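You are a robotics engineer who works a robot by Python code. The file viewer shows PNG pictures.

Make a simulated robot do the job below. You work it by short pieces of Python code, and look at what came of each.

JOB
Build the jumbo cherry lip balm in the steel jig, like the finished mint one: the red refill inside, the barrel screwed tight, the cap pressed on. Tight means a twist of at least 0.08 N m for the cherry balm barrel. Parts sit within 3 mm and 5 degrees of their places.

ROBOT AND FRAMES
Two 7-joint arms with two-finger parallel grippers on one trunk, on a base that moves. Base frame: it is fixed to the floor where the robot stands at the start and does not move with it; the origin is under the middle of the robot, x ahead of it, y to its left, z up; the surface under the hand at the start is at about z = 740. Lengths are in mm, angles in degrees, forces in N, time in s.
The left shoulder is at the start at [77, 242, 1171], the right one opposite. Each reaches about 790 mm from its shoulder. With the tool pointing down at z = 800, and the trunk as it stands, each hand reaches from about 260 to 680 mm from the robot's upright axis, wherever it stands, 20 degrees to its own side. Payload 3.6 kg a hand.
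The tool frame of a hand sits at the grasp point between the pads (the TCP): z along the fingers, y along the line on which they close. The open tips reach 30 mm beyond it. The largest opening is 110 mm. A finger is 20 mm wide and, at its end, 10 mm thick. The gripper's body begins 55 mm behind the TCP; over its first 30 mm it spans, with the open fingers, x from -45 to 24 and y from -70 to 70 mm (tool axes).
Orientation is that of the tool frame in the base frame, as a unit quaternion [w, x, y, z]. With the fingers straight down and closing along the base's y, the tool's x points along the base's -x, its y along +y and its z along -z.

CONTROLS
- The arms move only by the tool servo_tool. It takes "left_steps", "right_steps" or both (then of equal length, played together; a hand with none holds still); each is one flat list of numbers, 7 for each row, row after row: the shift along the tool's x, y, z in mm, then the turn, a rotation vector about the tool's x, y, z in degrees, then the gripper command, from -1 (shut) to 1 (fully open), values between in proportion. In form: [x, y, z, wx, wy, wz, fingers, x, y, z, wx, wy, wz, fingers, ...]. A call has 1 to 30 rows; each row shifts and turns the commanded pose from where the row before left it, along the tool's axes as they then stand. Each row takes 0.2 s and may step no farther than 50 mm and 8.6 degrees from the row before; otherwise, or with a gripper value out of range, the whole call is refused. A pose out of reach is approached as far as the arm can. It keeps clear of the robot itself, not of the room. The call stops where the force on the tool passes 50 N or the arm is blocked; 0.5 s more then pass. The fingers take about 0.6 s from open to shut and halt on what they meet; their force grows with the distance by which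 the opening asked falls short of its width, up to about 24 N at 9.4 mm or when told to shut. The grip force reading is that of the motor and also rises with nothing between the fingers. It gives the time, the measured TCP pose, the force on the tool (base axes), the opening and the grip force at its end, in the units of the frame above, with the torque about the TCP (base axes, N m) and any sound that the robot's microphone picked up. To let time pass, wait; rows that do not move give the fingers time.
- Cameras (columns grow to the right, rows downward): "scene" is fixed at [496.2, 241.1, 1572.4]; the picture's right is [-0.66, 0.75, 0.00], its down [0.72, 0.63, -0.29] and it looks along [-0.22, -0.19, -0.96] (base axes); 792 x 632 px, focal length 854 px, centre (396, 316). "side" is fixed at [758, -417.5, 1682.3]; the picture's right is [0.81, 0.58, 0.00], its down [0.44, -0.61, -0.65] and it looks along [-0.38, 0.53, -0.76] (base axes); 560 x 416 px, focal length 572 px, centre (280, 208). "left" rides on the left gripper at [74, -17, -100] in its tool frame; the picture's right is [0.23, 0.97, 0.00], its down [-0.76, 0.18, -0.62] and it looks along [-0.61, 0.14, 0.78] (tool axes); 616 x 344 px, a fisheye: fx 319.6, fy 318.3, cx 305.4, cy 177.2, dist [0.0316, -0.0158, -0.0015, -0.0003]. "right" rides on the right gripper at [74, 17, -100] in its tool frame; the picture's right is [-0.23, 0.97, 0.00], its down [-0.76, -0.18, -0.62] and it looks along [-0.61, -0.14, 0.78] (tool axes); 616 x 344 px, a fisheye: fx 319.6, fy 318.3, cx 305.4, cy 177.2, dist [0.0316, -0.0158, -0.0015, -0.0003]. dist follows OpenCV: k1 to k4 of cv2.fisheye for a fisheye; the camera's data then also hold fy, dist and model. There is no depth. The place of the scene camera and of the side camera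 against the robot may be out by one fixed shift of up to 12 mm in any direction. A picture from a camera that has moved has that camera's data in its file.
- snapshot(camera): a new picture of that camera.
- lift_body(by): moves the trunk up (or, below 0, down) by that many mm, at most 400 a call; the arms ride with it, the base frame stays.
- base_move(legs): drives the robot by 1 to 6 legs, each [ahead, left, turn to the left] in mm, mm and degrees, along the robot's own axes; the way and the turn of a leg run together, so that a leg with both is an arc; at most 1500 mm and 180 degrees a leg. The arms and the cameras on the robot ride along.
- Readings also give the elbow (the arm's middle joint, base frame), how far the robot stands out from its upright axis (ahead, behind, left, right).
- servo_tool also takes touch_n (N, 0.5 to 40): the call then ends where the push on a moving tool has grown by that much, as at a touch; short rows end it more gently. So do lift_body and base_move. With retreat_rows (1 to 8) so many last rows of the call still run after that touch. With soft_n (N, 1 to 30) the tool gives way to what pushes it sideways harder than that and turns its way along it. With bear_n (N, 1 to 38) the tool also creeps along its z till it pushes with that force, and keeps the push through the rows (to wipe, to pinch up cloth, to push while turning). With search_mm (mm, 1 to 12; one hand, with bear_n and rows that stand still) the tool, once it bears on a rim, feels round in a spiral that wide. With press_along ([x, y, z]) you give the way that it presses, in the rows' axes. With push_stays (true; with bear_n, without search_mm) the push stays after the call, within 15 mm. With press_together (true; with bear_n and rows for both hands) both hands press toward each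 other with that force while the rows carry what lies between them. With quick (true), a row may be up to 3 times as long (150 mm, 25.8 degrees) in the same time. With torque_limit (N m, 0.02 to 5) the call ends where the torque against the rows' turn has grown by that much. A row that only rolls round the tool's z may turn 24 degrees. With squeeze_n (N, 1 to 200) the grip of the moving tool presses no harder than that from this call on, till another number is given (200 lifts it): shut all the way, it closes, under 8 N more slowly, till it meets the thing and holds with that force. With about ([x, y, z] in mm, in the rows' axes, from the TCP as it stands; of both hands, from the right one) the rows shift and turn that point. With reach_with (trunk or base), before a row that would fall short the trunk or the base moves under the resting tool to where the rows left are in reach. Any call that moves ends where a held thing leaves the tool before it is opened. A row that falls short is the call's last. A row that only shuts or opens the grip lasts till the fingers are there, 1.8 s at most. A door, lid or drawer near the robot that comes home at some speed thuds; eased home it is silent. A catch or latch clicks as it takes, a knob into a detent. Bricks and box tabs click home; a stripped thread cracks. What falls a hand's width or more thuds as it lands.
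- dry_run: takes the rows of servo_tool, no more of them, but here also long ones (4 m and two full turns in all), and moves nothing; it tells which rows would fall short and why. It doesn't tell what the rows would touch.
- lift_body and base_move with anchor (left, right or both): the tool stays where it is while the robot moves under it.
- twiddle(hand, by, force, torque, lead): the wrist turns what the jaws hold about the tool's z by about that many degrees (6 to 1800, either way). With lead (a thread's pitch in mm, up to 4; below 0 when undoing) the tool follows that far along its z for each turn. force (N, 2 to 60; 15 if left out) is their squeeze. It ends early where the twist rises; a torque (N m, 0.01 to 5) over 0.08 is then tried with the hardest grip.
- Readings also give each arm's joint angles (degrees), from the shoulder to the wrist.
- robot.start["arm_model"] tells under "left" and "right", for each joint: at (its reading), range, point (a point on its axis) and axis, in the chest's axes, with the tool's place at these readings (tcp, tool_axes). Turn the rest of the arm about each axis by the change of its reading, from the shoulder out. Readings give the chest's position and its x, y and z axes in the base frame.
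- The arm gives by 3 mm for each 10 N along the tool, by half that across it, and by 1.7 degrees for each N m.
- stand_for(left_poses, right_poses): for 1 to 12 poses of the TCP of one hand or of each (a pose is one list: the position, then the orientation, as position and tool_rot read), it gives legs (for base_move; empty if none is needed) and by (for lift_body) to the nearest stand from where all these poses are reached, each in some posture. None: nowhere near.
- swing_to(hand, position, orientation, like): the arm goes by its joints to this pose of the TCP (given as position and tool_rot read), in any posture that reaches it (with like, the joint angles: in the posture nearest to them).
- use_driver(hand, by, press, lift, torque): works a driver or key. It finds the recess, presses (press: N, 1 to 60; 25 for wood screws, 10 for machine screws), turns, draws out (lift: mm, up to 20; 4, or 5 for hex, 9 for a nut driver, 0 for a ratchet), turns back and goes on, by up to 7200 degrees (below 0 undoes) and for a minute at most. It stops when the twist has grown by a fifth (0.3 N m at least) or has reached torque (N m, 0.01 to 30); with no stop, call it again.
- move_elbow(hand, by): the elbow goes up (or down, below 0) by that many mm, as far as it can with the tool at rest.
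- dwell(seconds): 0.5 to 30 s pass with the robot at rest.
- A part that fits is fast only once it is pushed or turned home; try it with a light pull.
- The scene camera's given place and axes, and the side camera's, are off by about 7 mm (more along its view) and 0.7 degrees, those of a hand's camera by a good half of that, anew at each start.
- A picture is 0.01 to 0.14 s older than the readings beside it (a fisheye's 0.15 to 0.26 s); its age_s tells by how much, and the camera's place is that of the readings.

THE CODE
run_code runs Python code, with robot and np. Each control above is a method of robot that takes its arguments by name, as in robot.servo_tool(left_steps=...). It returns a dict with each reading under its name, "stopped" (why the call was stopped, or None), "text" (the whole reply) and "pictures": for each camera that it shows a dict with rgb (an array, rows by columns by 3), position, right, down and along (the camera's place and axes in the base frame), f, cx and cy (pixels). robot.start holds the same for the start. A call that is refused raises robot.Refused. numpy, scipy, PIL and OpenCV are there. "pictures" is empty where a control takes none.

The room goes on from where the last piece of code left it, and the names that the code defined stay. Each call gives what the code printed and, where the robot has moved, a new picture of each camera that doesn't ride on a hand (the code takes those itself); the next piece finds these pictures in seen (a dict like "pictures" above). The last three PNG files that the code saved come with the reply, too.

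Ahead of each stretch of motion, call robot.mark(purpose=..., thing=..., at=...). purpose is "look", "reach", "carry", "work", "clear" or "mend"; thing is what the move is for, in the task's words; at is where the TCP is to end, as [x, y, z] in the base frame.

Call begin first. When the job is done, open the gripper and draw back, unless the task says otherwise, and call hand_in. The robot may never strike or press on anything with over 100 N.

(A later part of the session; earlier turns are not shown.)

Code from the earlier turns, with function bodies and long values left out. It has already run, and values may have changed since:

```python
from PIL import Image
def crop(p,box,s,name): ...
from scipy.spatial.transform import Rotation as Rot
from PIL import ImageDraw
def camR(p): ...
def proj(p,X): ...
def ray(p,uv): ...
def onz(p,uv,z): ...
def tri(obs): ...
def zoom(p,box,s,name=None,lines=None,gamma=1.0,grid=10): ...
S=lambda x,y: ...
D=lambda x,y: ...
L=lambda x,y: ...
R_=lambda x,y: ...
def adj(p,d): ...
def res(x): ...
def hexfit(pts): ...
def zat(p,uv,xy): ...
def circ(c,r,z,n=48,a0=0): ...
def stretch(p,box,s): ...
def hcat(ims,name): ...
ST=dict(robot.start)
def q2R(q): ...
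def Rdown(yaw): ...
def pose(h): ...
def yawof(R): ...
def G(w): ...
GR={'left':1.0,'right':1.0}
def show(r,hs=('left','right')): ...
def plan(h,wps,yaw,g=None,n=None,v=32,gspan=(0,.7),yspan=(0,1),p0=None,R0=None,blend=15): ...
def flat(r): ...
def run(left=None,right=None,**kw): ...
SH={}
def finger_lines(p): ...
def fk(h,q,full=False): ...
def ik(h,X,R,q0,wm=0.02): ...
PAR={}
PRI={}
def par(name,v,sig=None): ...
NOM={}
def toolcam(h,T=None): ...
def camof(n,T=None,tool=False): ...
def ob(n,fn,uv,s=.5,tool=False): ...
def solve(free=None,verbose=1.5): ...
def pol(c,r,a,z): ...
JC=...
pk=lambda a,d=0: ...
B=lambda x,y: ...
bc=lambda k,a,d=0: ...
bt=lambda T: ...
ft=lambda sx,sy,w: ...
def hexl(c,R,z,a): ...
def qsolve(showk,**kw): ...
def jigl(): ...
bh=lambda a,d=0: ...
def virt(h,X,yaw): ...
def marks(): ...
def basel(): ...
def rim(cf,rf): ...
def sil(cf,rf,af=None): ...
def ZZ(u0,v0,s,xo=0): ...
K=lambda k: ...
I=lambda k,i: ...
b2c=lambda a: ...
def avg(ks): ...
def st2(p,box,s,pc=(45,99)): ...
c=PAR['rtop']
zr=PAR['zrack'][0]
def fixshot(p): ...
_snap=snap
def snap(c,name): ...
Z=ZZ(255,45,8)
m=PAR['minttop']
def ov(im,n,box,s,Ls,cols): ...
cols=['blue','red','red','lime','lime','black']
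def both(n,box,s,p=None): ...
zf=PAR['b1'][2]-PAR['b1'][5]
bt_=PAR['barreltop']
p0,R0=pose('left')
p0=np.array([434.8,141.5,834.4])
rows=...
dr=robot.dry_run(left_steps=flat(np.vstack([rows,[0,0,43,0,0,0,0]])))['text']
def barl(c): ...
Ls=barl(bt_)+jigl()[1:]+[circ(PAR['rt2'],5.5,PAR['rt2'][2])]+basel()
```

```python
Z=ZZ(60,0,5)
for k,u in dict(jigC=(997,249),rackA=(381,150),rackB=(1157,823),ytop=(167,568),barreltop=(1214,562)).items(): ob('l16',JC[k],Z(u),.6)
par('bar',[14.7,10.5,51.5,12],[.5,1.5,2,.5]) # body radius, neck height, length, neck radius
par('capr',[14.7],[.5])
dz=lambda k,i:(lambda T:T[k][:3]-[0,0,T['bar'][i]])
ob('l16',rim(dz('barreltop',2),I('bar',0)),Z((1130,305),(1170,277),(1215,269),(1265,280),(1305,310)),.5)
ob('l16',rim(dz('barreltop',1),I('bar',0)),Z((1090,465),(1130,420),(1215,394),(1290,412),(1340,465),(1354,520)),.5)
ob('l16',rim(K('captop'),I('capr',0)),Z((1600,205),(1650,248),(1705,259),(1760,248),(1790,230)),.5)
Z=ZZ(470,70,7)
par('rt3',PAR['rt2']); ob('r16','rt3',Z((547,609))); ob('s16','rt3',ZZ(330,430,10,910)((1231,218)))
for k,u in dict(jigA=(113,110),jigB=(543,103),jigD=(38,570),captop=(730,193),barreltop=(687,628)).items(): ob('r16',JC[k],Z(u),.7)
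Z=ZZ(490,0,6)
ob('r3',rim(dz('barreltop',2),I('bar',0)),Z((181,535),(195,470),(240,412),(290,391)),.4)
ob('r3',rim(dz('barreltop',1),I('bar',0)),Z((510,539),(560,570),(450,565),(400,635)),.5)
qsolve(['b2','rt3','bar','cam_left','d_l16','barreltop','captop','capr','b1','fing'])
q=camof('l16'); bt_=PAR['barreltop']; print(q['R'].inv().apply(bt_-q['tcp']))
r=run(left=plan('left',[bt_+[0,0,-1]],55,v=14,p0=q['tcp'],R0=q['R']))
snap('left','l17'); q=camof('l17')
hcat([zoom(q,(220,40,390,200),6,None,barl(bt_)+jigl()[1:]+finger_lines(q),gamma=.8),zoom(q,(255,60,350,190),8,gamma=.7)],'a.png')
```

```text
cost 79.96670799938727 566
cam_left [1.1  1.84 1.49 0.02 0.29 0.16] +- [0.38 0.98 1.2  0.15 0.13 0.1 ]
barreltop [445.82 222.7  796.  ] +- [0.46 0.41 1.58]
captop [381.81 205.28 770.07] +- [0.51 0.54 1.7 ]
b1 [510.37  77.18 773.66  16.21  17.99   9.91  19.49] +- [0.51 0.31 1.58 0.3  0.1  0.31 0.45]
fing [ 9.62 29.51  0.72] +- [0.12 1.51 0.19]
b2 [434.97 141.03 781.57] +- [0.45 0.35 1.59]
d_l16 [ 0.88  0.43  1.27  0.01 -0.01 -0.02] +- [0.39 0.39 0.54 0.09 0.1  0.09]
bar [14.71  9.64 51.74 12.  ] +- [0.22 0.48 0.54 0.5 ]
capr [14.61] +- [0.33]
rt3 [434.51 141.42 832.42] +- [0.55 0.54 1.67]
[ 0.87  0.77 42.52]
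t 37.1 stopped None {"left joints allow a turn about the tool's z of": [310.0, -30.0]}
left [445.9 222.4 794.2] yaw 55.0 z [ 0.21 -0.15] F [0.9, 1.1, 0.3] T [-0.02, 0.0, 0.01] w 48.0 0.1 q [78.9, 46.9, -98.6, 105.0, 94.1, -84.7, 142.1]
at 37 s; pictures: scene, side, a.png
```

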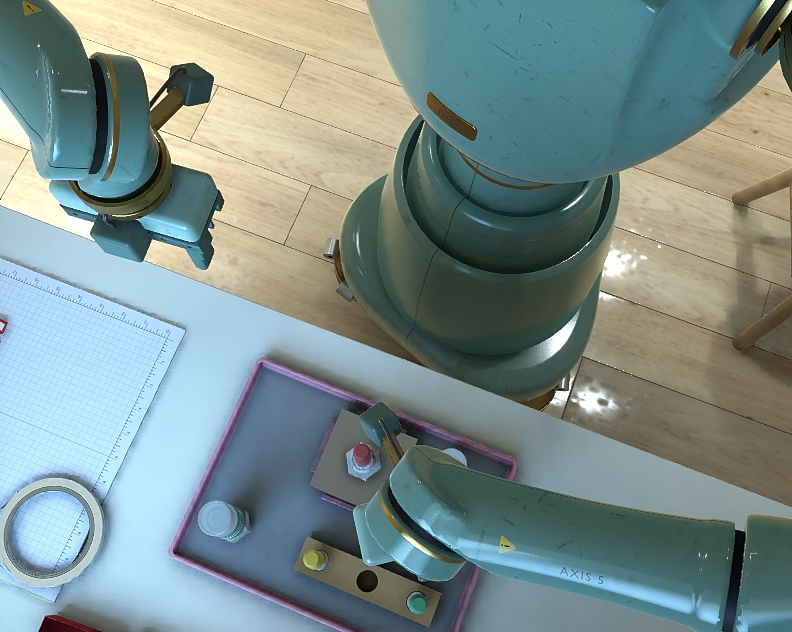

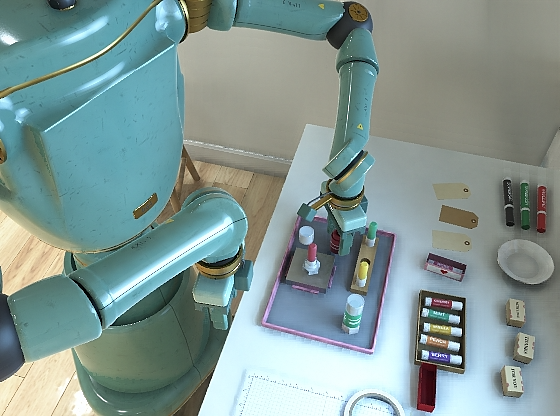

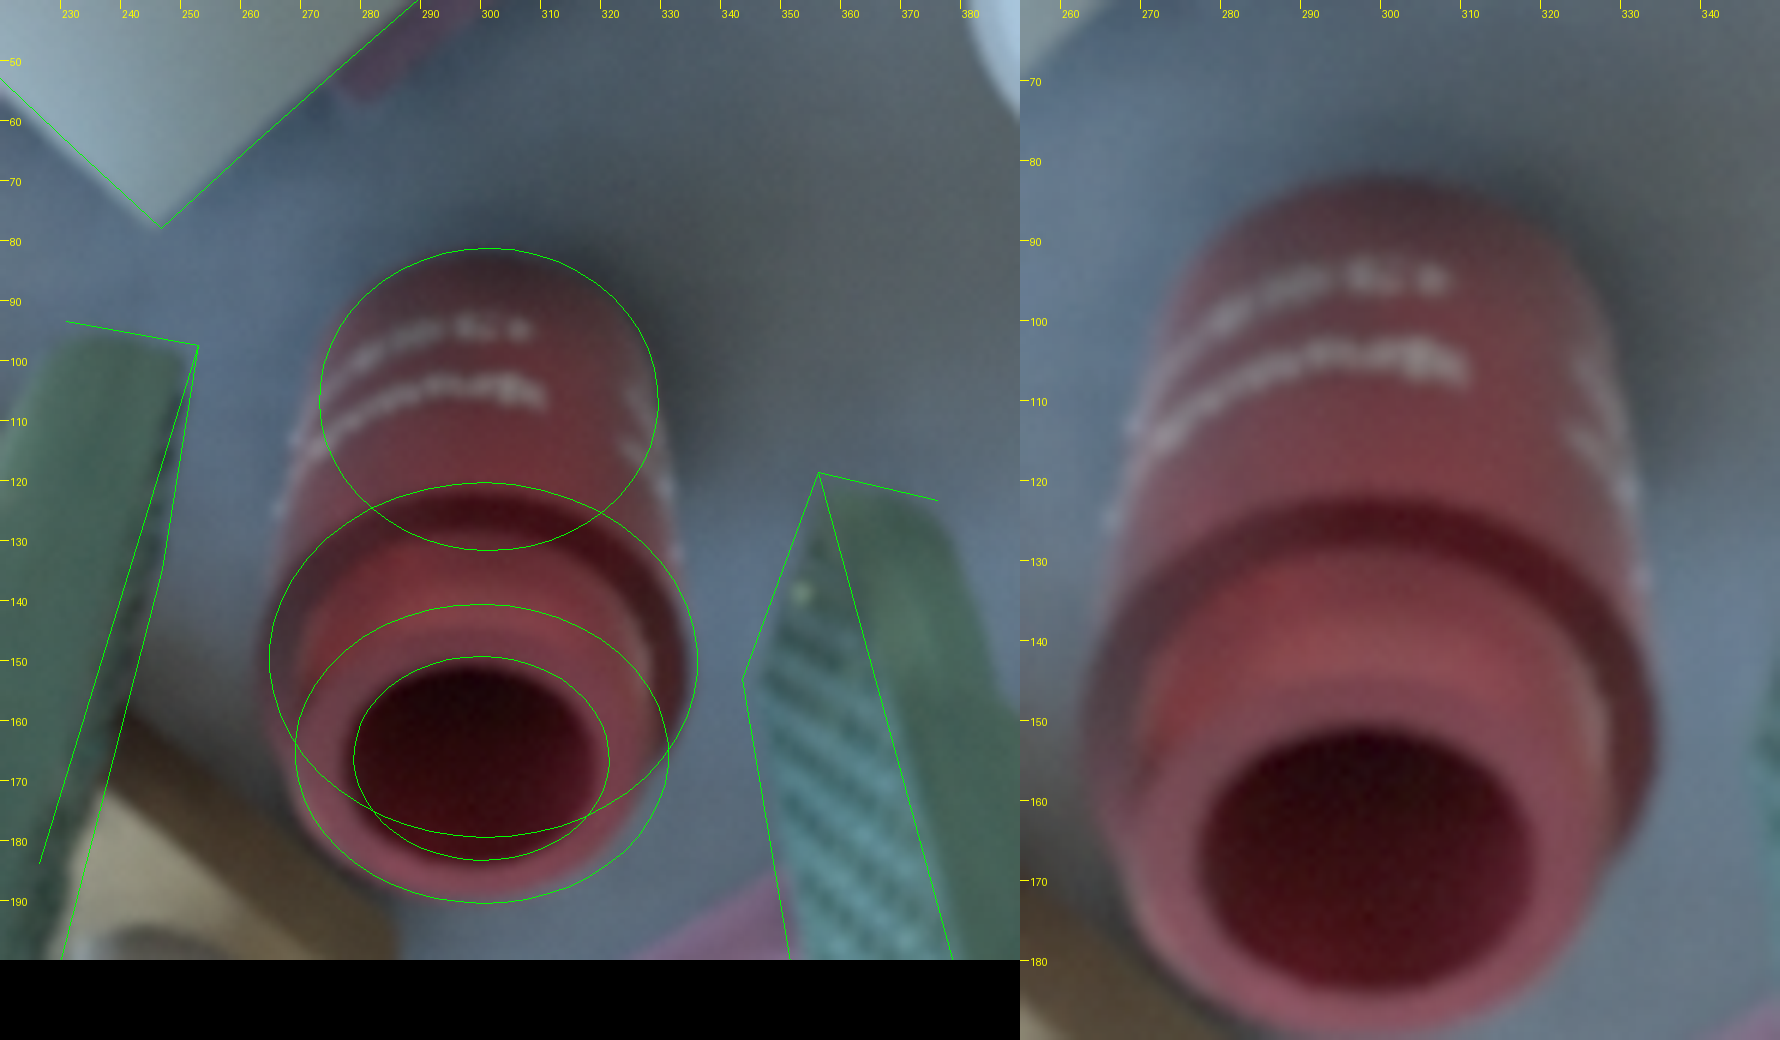

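```python
Z=ZZ(255,60,8,1020)
ob('l17','barreltop',Z((1366,864))); ob('l17',JC['jigC'],ZZ(220,40,6)((153,232)),.6)
ob('l17',rim(dz('barreltop',2),I('bar',0)),Z((1200,250),(1280,192),(1380,174),(1480,192),(1565,250)),.5)
ob('l17',rim(dz('barreltop',1),I('bar',0)),Z((1084,740),(1130,610),(1230,525),(1370,494),(1510,525),(1610,605),(1660,740)),.4)
qsolve(['bar','cam_left','d_l17','barreltop'])
q=camof('l17'); off=q['R'].inv().apply(PAR['barreltop']-q['tcp']); print(off)
assert abs(off[0])<1
r=run(left=[[0,0,0,0,0,0,-1]],squeeze_n=14)
assert 27<ST['left_grip_width']<31
snap('left','l18')
robot.mark(purpose='carry',thing='cherry balm barrel',at=[435,141,826])
p0=SH['l18']['tcp']; R0=pose('left')[1]
r=run(left=plan('left',[[p0[0],p0[1],902],[434.8,141.2,902],[434.8,141.2,889]],55,blend=32,v=22,p0=p0,R0=R0))
snap('left','l19'); snap('right','r19'); snap('side','d19')
Ls=jigl()[1:]+[circ(PAR['rt3'],5.5,PAR['rt3'][2])]+basel()
hcat([zoom(camof('l19'),(200,0,400,200),5,None,Ls,gamma=.8),zoom(camof('l19'),(255,35,350,190),7,gamma=.7)],'a.png')
hcat([zoom(camof('r19'),(470,70,616,220),6,None,Ls,gamma=.8),zoom(camof('d19'),(280,205,345,295),10,gamma=.8)],'b.png')
```

```text
cost 81.36091388413644 588
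cam_left [ 1.18  1.79  1.53 -0.02  0.27  0.16] +- [0.37 0.98 1.2  0.14 0.13 0.1 ]
barreltop [445.97 222.67 796.16] +- [0.42 0.4  1.56]
bar [14.74  9.72 51.85 12.  ] +- [0.17 0.39 0.48 0.5 ]
d_l17 [-0.47  0.13 -0.25  0.01 -0.01 -0.  ] +- [0.36 0.39 0.56 0.1  0.1  0.1 ]
[-0.4  -0.61 -1.85]
t 38.3 stopped None {'left_mean force': [-0.36, 0.11, 0.35], 'right_mean force': [-0.13, -0.21, -0.02], "left joints allow a turn about the tool's z of": [310.0, -30.0]}
left [445.8 222.1 794.3] yaw 55.0 z [ 0.05 -0.1 ] F [-0.3, 1.1, 2.5] T [0.02, 0.02, 0.01] w 28.6 14.4 q [78.9, 46.8, -98.6, 105.0, 94.2, -84.9, 142.2]
t 41.2 stopped None {"left joints allow a turn about the tool's z of": [360.0, -10.0]}
left [434.3 142.8 888.2] yaw 55.0 z [ 0.11 -0.2 ] F [-0.5, 0.4, 1.1] T [0.03, 0.0, 0.01] w 28.5 14.5 q [91.9, 37.9, -98.6, 112.8, 108.5, -96.0, 160.3]
at 41 s; pictures: scene, side, a.png, b.png
```

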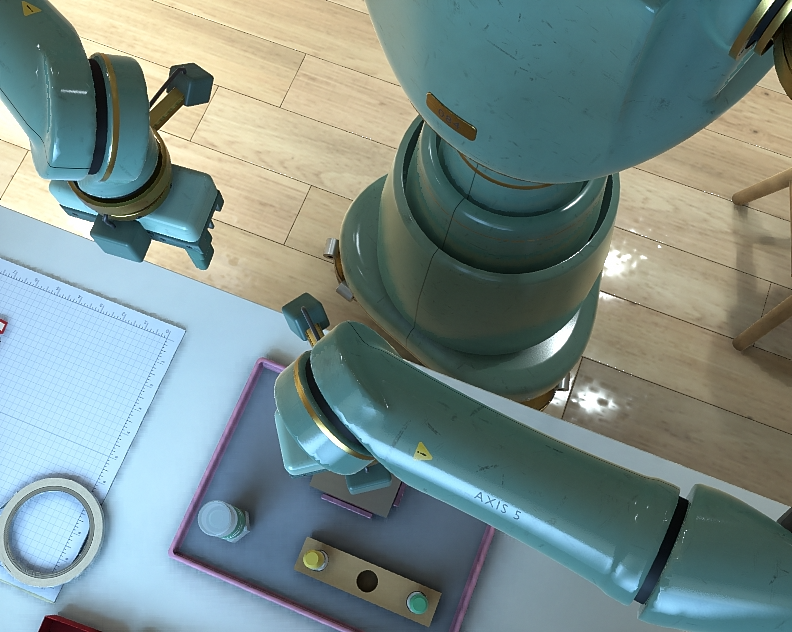

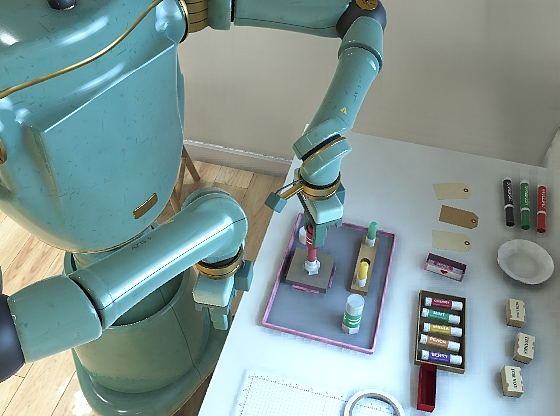

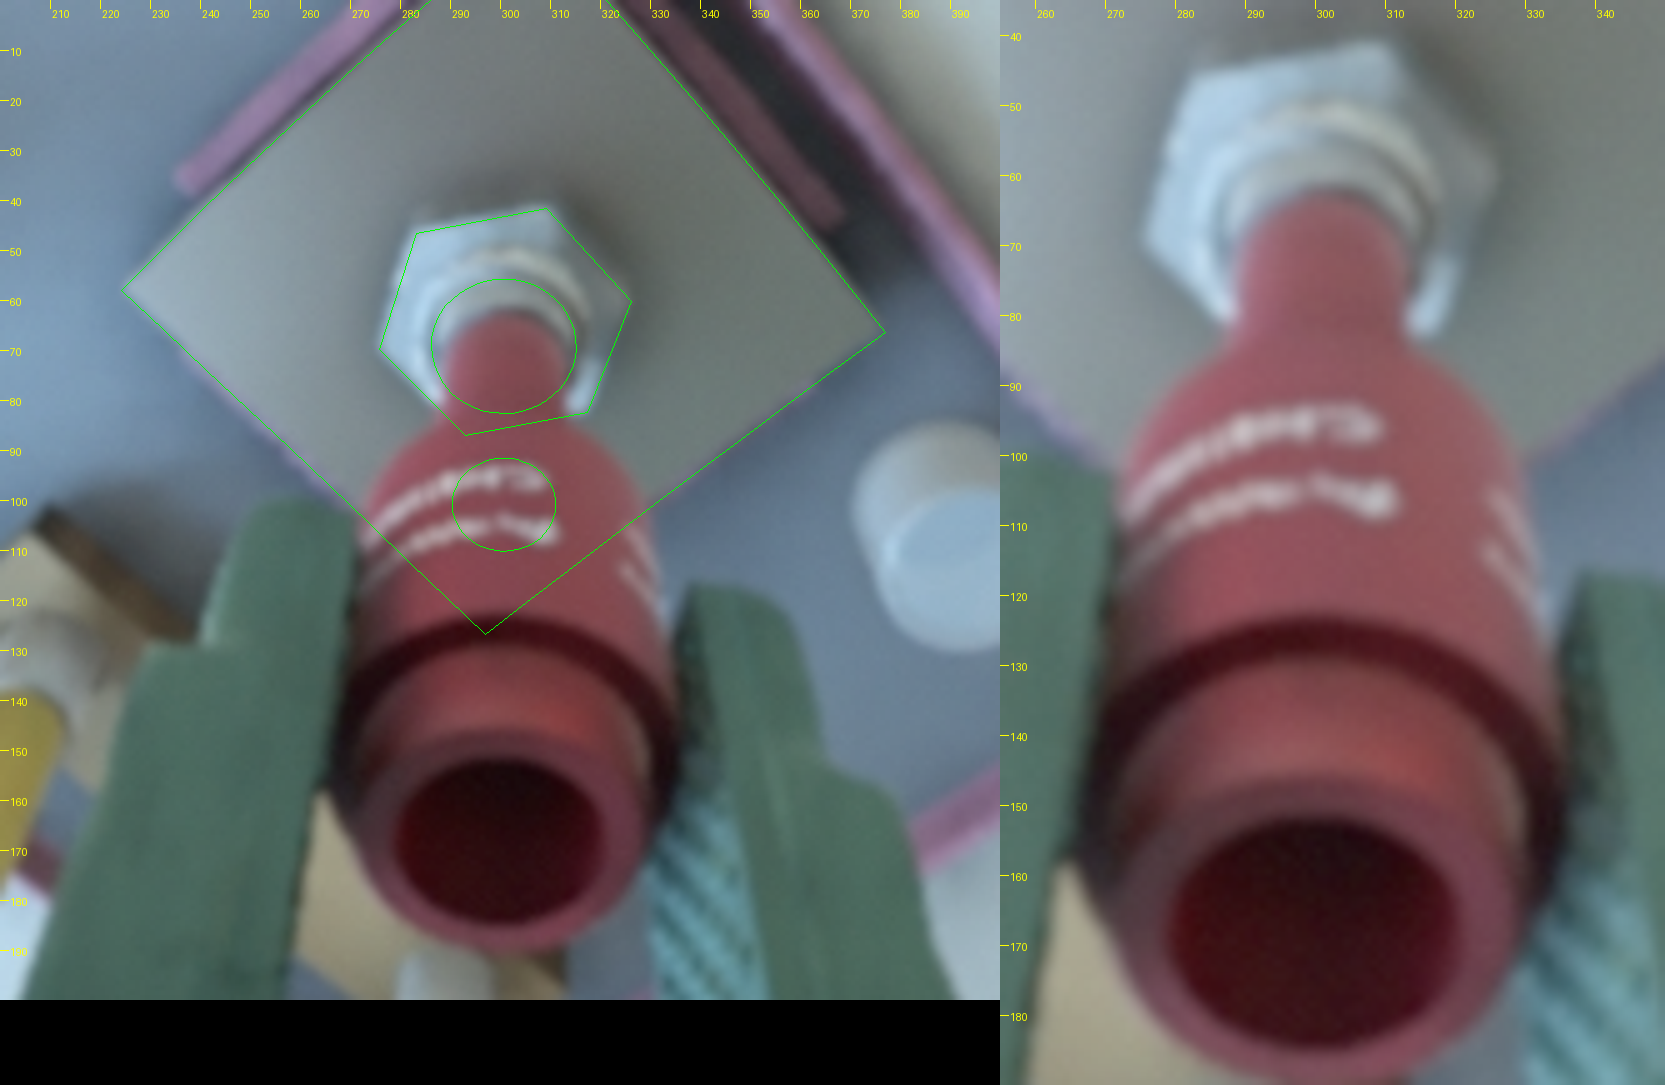

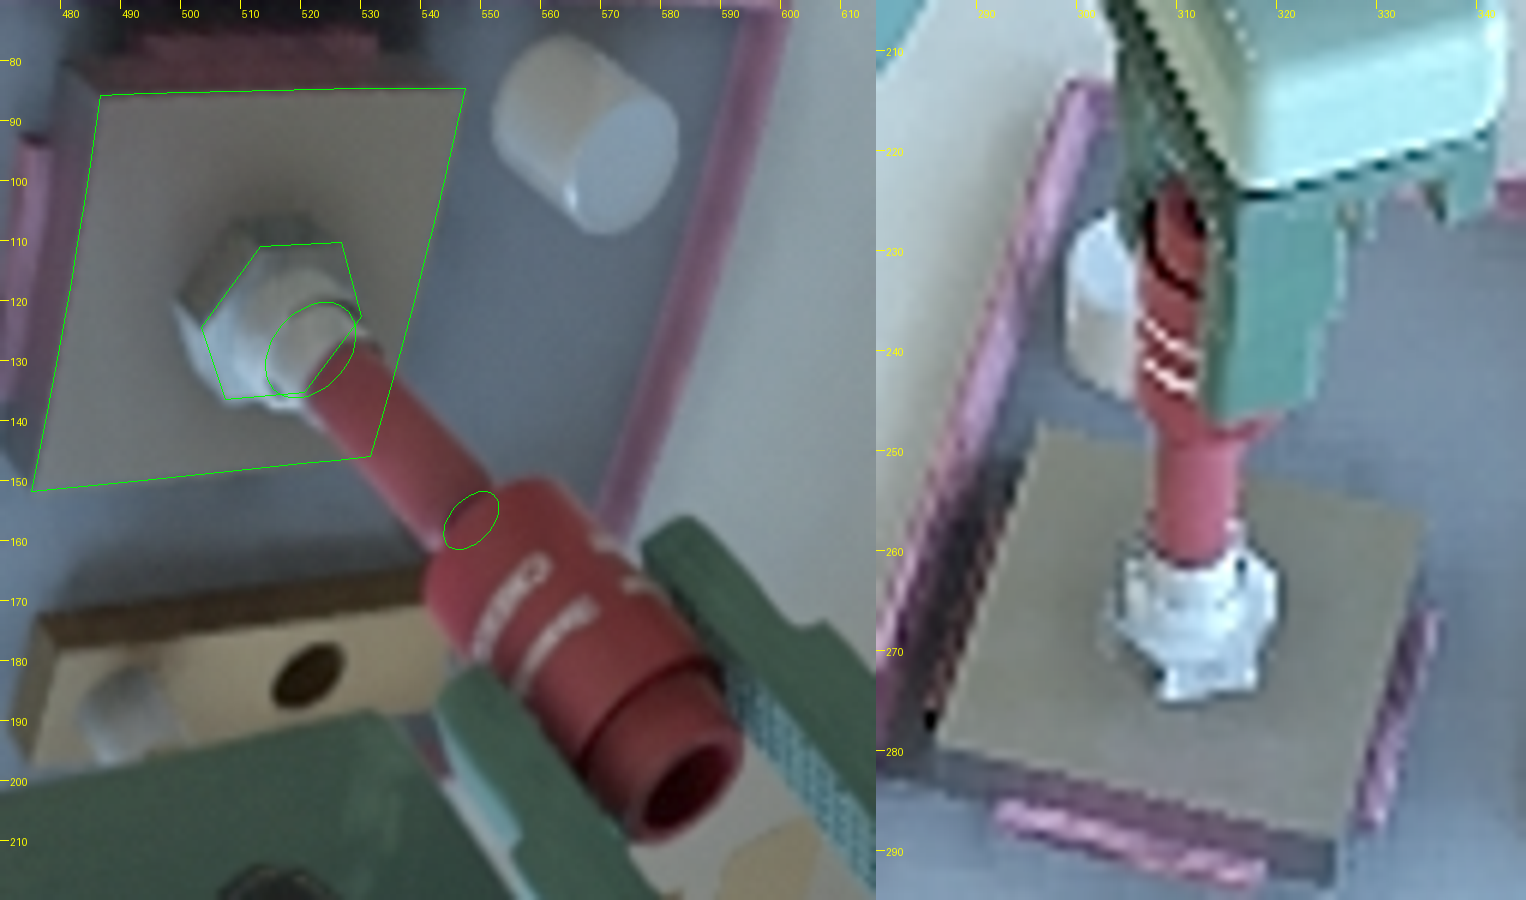

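```python
Z=ZZ(255,35,7,1000);Y=ZZ(200,0,5)
par('bh2',[-.4,0,-1.85],[2,.3,.6])
def held(n,k,d=lambda T:0):
    def fn(T):
        p=SH[n]; e=T['d_'+n]; return p['tcp']+e[:3]+(Rot.from_rotvec(np.radians(e[3:]))*p['R']).apply(T[k][:3]+[0,0,d(T)])
    return fn
ob('l19','bh2',Z((1314,932)),.5,True)
for a,u in[(-90,(1193,75)),(-150,(1388,40)),(150,(1500,172)),(-30,(1142,238)),(90,(1440,333))]: ob('l19',b2c(a),Z(u),.8)
for k,u in dict(jigD=(121,286),jigB=(887,330)).items(): ob('l19',JC[k],Y(u),.7)
ob('l19',rim(K('captop'),I('capr',0)),Y((888,610),(915,638),(960,652),(995,646)),.5)
Z=ZZ(470,70,6)
ob('r19',held('l19','bh2'),Z((686,785)))
ob('r19',sil(held('l19','bh2'),I('bar',0)),Z((430,620),(465,662),(560,488),(595,532)),.5)
Z=ZZ(470,70,7)
for k,u in dict(jigA=(113,110),jigB=(543,103),jigD=(38,570),captop=(730,193)).items(): ob('r19',JC[k],Z(u),.7)
qsolve(['bh2','cam_left','d_l19','b2','rt3','captop'])
q=camof('l19'); bb=held('l19','bh2',I('bar',2))(PAR); d=PAR['b2']-bb; print(bb,d)
assert np.linalg.norm(d[:2])<2.5
p0=q['tcp']; dxy=np.r_[d[:2],0]
r=run(left=plan('left',[p0+dxy+[0,0,-4],p0+dxy+[0,0,d[2]+4]],55,n=14,blend=1,p0=p0,R0=q['R']),touch_n=4)
snap('left','l20'); snap('right','r20')
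Ls=jigl()[1:]+[circ(PAR['rt3'],5.5,PAR['rt3'][2])]+basel()
hcat([zoom(camof('l20'),(190,0,410,200),5,None,Ls,gamma=.8),zoom(camof('r20'),(490,100,570,180),9,gamma=.7)],'a.png')
```

```text
cost 88.61643581964209 637
cam_left [1.04 1.49 2.05 0.01 0.33 0.15] +- [0.34 0.72 0.84 0.13 0.12 0.09]
captop [382.01 205.24 769.16] +- [0.44 0.53 1.23]
b2 [435.17 141.05 780.84] +- [0.39 0.32 1.14]
rt3 [434.66 141.42 831.66] +- [0.51 0.53 1.25]
bh2 [-0.04 -0.18 -1.96] +- [0.76 0.21 0.57]
d_l19 [0.4  0.22 0.57 0.01 0.04 0.02] +- [0.35 0.42 0.57 0.1  0.09 0.09]
[435.37 142.65 838.76] [ -0.2   -1.6  -57.92]
t 44.6 stopped None {"left joints allow a turn about the tool's z of": [330.0, -10.0]}
left [434.8 139.9 835.2] yaw 55.0 z [ 0.11 -0.2 ] F [-0.4, 0.3, 0.6] T [0.0, -0.02, -0.03] w 28.5 14.3 q [84.9, 36.2, -100.0, 108.6, 99.9, -91.2, 157.5]
at 45 s; pictures: scene, side, a.png
```

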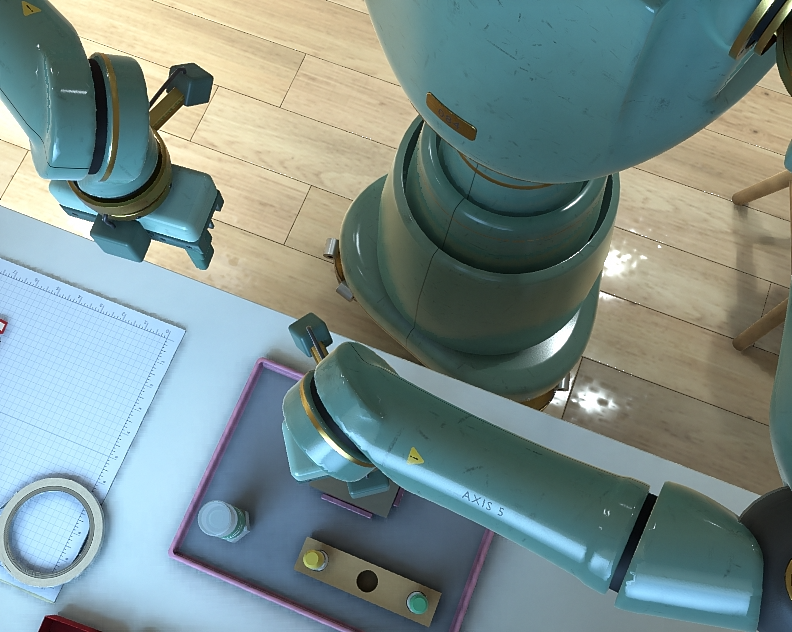

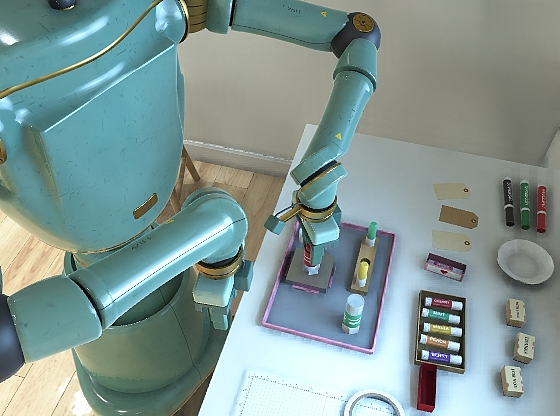

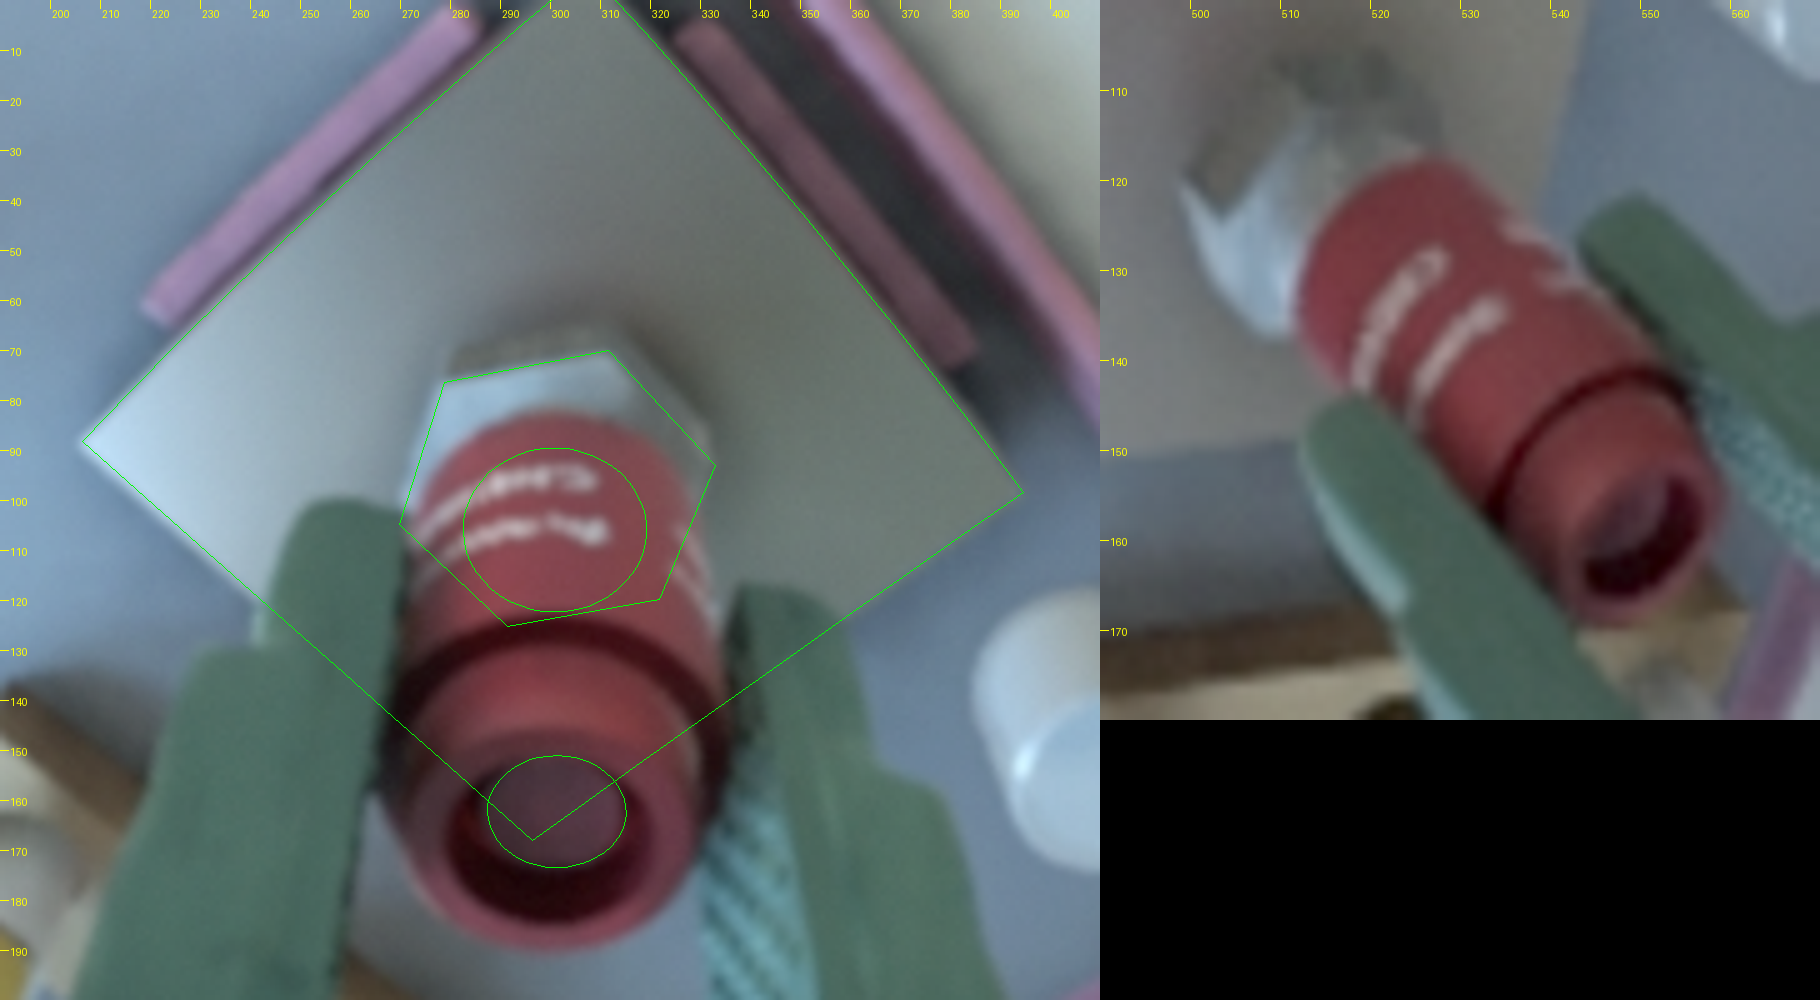

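```python
Y=ZZ(190,0,5)
for k,u in dict(jigD=(73,441),jigB=(1022,488)).items(): ob('l20',JC[k],Y(u),.6)
for a,u in[(-90,(441,380)),(-150,(608,350)),(150,(714,463))]: ob('l20',b2c(a),Y(u),.8)
Z=ZZ(490,100,9,1100)
ob('r20',held('l20','bh2'),Z((1643,535)))
ob('r20',rim(held('l20','bh2',I('bar',2)),I('bar',0)),Z((1293,315),(1312,235),(1370,175),(1430,156)),.5)
Z=ZZ(470,70,7)
for k,u in dict(jigA=(113,110),jigB=(543,103),jigD=(38,570),captop=(730,193)).items(): ob('r20',JC[k],Z(u),.7)
qsolve(['bh2','d_l20','b2'])
q=camof('l20'); bb=held('l20','bh2',I('bar',2))(PAR); d=PAR['b2']-bb; print(q['tcp'],bb,d,'hex top',PAR['b2'][2]-PAR['b1'][5])
assert np.linalg.norm(d[:2])<1.5
p0=q['tcp']; dxy=np.r_[d[:2],0]
r=run(left=plan('left',[p0+dxy+[0,0,-2],p0+dxy+[0,0,d[2]-10]],55,n=8,blend=1,p0=p0,R0=q['R']),touch_n=4)
snap('left','l21'); snap('right','r21'); print(SH['l21']['tcp'])
Ls=jigl()[1:]+[circ(PAR['rt3'],5.5,PAR['rt3'][2])]+basel()
hcat([zoom(camof('l21'),(190,0,410,200),5,None,Ls,gamma=.8),zoom(camof('r21'),(490,100,570,180),9,gamma=.7)],'a.png')
```

```text
cost 91.71464774615474 673
b2 [435.17 141.07 781.1 ] +- [0.36 0.31 1.07]
bh2 [-0.25 -0.19 -1.92] +- [0.72 0.21 0.57]
d_l20 [-0.12  0.39 -0.47  0.03  0.03 -0.02] +- [0.31 0.38 0.53 0.1  0.1  0.1 ]
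[434.47 140.65 834.48] [434.84 140.59 784.36] [ 0.33  0.48 -3.26] hex top 771.2378650177709
t 46.4 stopped stopped in row 6 (left hand): the force on the tool changed by as much as was asked; the commanded pose now lies on the row's line, as far along as the tool got {"left joints allow a turn about the tool's z of": [330.0, -10.0], 'stopped in row 6 (left hand)': "the force on the tool changed by as much as was asked; the commanded pose now lies on the row's line, as far along as the tool got"}
left [434.7 139.9 828.3] yaw 55.0 z [-0.05 -0.15] F [-1.0, -1.1, 1.1] T [-0.02, 0.1, -0.02] w 28.5 13.7 q [84.2, 36.1, -100.0, 107.8, 99.1, -90.6, 156.8]
[435.15 140.61 828.64]
at 46 s; pictures: scene, side, a.png
```

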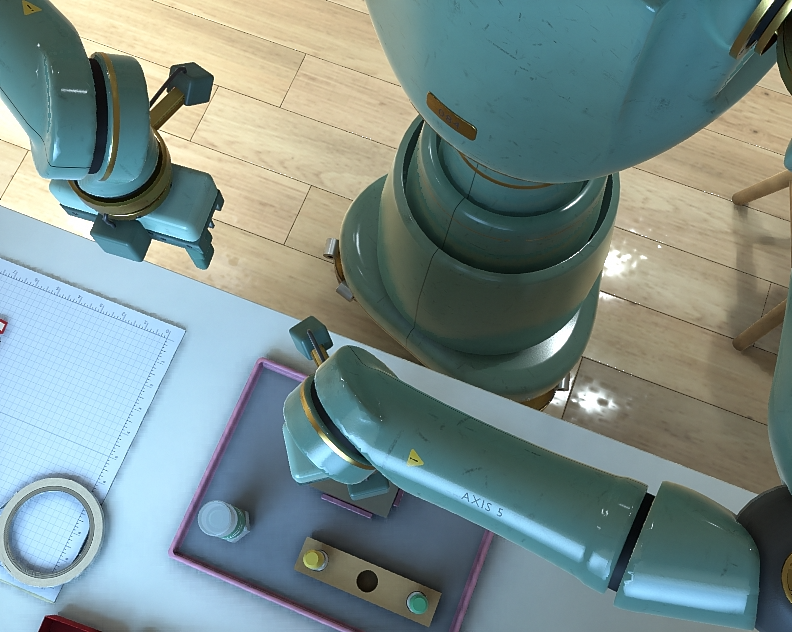

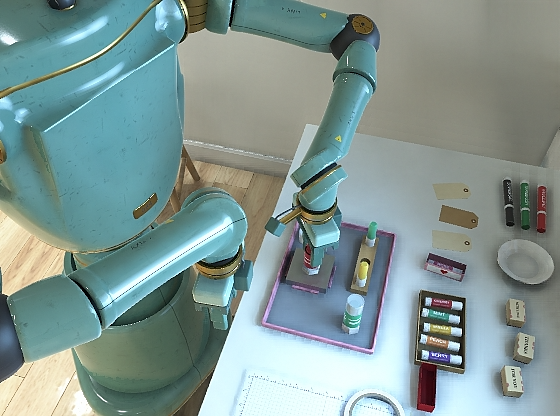

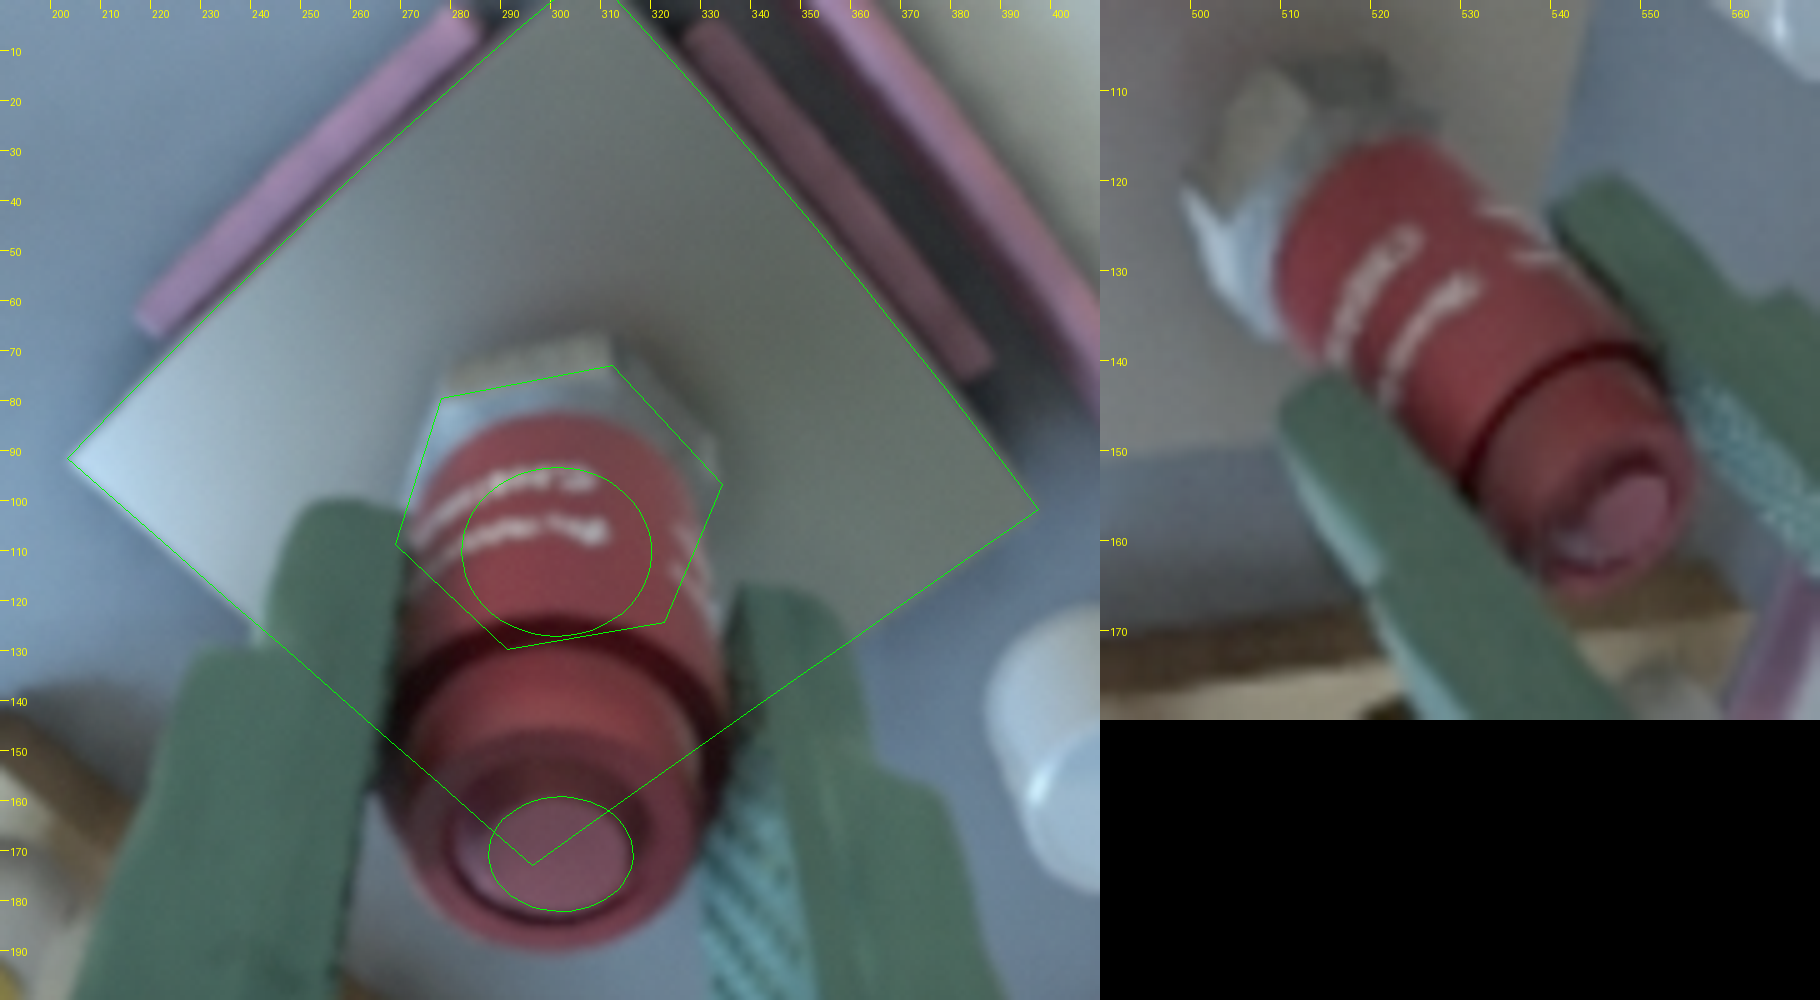

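```python
rows=[[0,0,0,0,0,a,-1] for a in [5,10]+[15]*19+[10,5]]
dr=robot.dry_run(left_steps=flat(rows))['text']; print(dr); assert 'every row' in dr
robot.mark(purpose='work',thing='cherry balm barrel',at=[435,141,821.5])
r=run(left=rows,bear_n=3,torque_limit=0.12); print(r['text'])
snap('left','l22'); snap('right','r22'); print(SH['l22']['tcp'])
hcat([zoom(camof('l22'),(190,0,410,200),5,None,Ls,gamma=.8),zoom(camof('r22'),(490,100,570,180),9,gamma=.7)],'a.png')
```

```text
every row is in reach
t 51.4 stopped None {"left joints allow a turn about the tool's z of": [10.0, -330.0]}
left [434.3 141.1 826.2] yaw 99.7 z [ 0.1  -0.24] F [0.4, -1.5, 4.7] T [-0.08, -0.01, -0.02] w 28.5 14.4 q [71.6, 36.5, -84.7, 107.8, 98.0, -103.6, -156.7]
clock: 51.4
left_position: [434.3, 141.1, 826.2]
left_tool_rot: [0.001, 0.764, -0.645, 0.002]
left_force: [0.4, -1.5, 4.7]
left_ft_torque: [-0.08, -0.01, -0.02]
left_grip_width: 28.5
left_grasp_force: 14.4
left_joint angles: [71.6, 36.5, -84.7, 107.8, 98.0, -103.6, -156.7]
left_elbow: [316.3, 401.6, 1050.0]
right_position: [419.3, -91.5, 929.9]
right_tool_rot: [0.003, -0.216, 0.976, 0.003]
right_force: [-0.7, 0.3, 0.9]
right_ft_torque: [0.04, 0.01, -0.02]
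right_grip_width: 47.7
right_grasp_force: 0.1
right_joint angles: [100.9, 29.4, -101.6, 114.1, -121.9, 94.9, -148.7]
right_elbow: [363.0, -374.4, 1173.2]
left joints allow a turn about the tool's z of: [10.0, -330.0]
trunk travel left (down, up): [-287.0, 476.0]
robot x, y, heading: [-2.7, -1.4, -0.0]
stands out: [494.0, 311.0, 466.0, 434.0]
chest position: [57.7, -0.8, 1174.0]
chest axes: [[0.9872, 0.0001, -0.1596], [0.0, 1.0, 0.0003], [0.1596, -0.0003, 0.9872]]
[434.6  141.29 826.78]
at 51 s; pictures: scene, side, a.png
```

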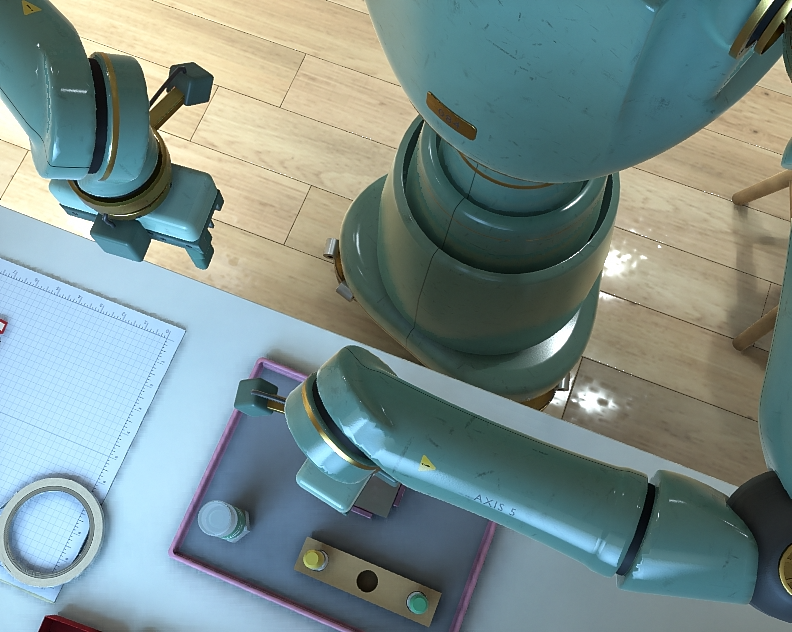

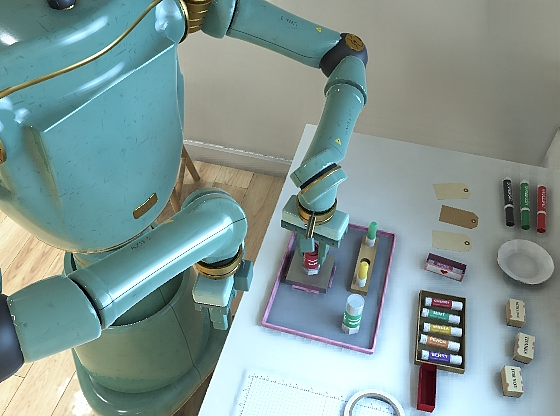

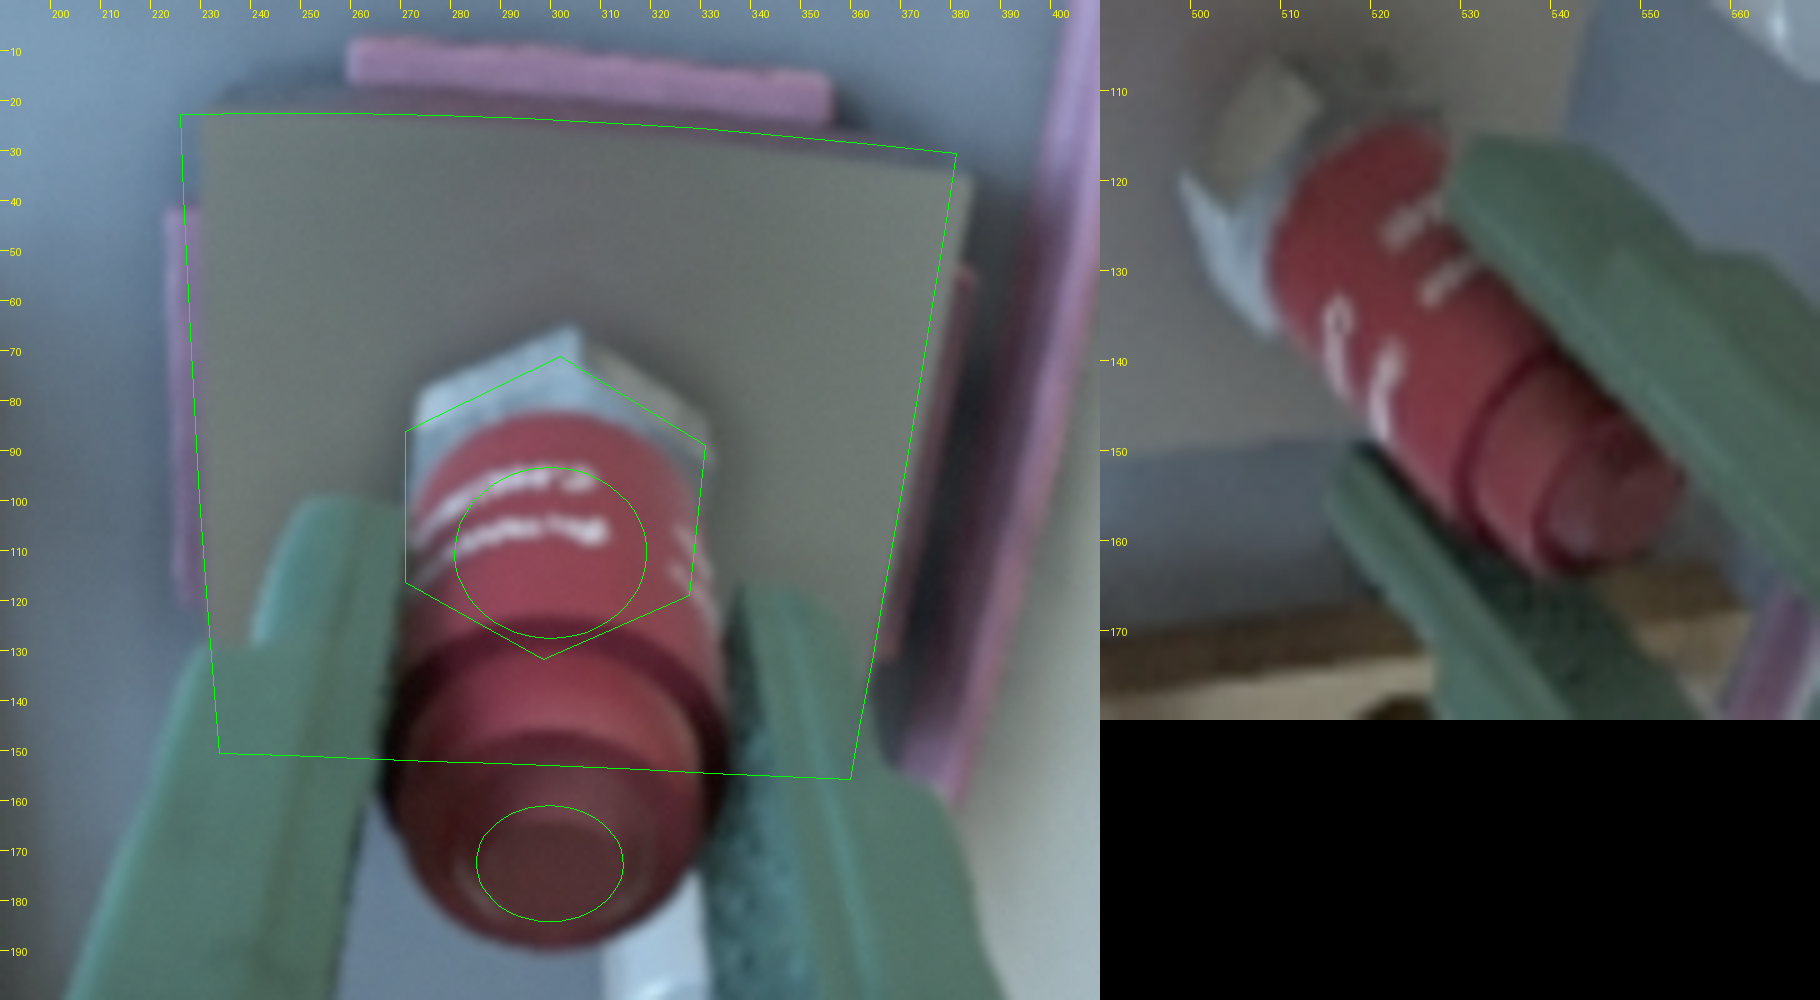

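```python
robot.mark(purpose='work',thing='cherry balm barrel',at=[435,141,821.5])
r=robot.twiddle(hand='left',by=900,force=15,torque=0.13,lead=3); show(r,['left']); print(r['text'])
GR['left']=G(r['left_grip_width'])
snap('left','l23'); snap('right','r23'); print(SH['l23']['tcp'])
hcat([zoom(camof('l23'),(190,0,410,200),5,None,Ls,gamma=.8),zoom(camof('r23'),(490,100,570,180),9,gamma=.7)],'a.png')
```

```text
t 89.5 stopped the twist at the wrist rose to the torque asked for {'left_mean force': [-0.68, 0.14, 0.39], 'right_mean force': [-0.17, 0.21, -0.24], 'fingers rolled': 758.0, 'strokes': 7}
left [435.2 141.6 825.8] yaw -62.2 z [-0.94 -0.23] F [0.4, -0.7, -0.3] T [0.0, 0.0, 0.0] w 44.7 0.1 q [81.1, 36.0, -96.5, 106.7, 99.6, -93.5, 39.2]
clock: 89.5
left_position: [435.2, 141.6, 825.8]
left_tool_rot: [-0.006, 0.516, 0.856, -0.006]
left_force: [0.4, -0.7, -0.3]
left_mean force: [-0.68, 0.14, 0.39]
left_ft_torque: [0.0, 0.0, 0.0]
left_grip_width: 44.7
left_grasp_force: 0.1
left_joint angles: [81.1, 36.0, -96.5, 106.7, 99.6, -93.5, 39.2]
left_elbow: [332.9, 401.1, 1085.3]
right_position: [419.6, -91.3, 929.7]
right_tool_rot: [0.003, -0.216, 0.976, 0.003]
right_force: [-0.8, 0.3, -0.1]
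right_mean force: [-0.17, 0.21, -0.24]
right_ft_torque: [0.04, 0.04, 0.0]
right_grip_width: 47.7
right_grasp_force: 0.0
right_joint angles: [100.9, 29.4, -101.6, 114.1, -121.9, 94.9, -148.7]
right_elbow: [363.0, -374.4, 1173.2]
trunk travel left (down, up): [-287.0, 476.0]
robot x, y, heading: [-2.7, -1.4, -0.0]
stands out: [498.0, 311.0, 465.0, 434.0]
chest position: [58.1, -0.5, 1174.0]
chest axes: [[0.9871, 0.0, -0.1599], [0.0, 1.0, 0.0], [0.1599, 0.0, 0.9871]]
fingers rolled: 758.0
strokes: 7
stopped: the twist at the wrist rose to the torque asked for
[436.02 140.85 825.12]
at 90 s; pictures: scene, side, a.png
```

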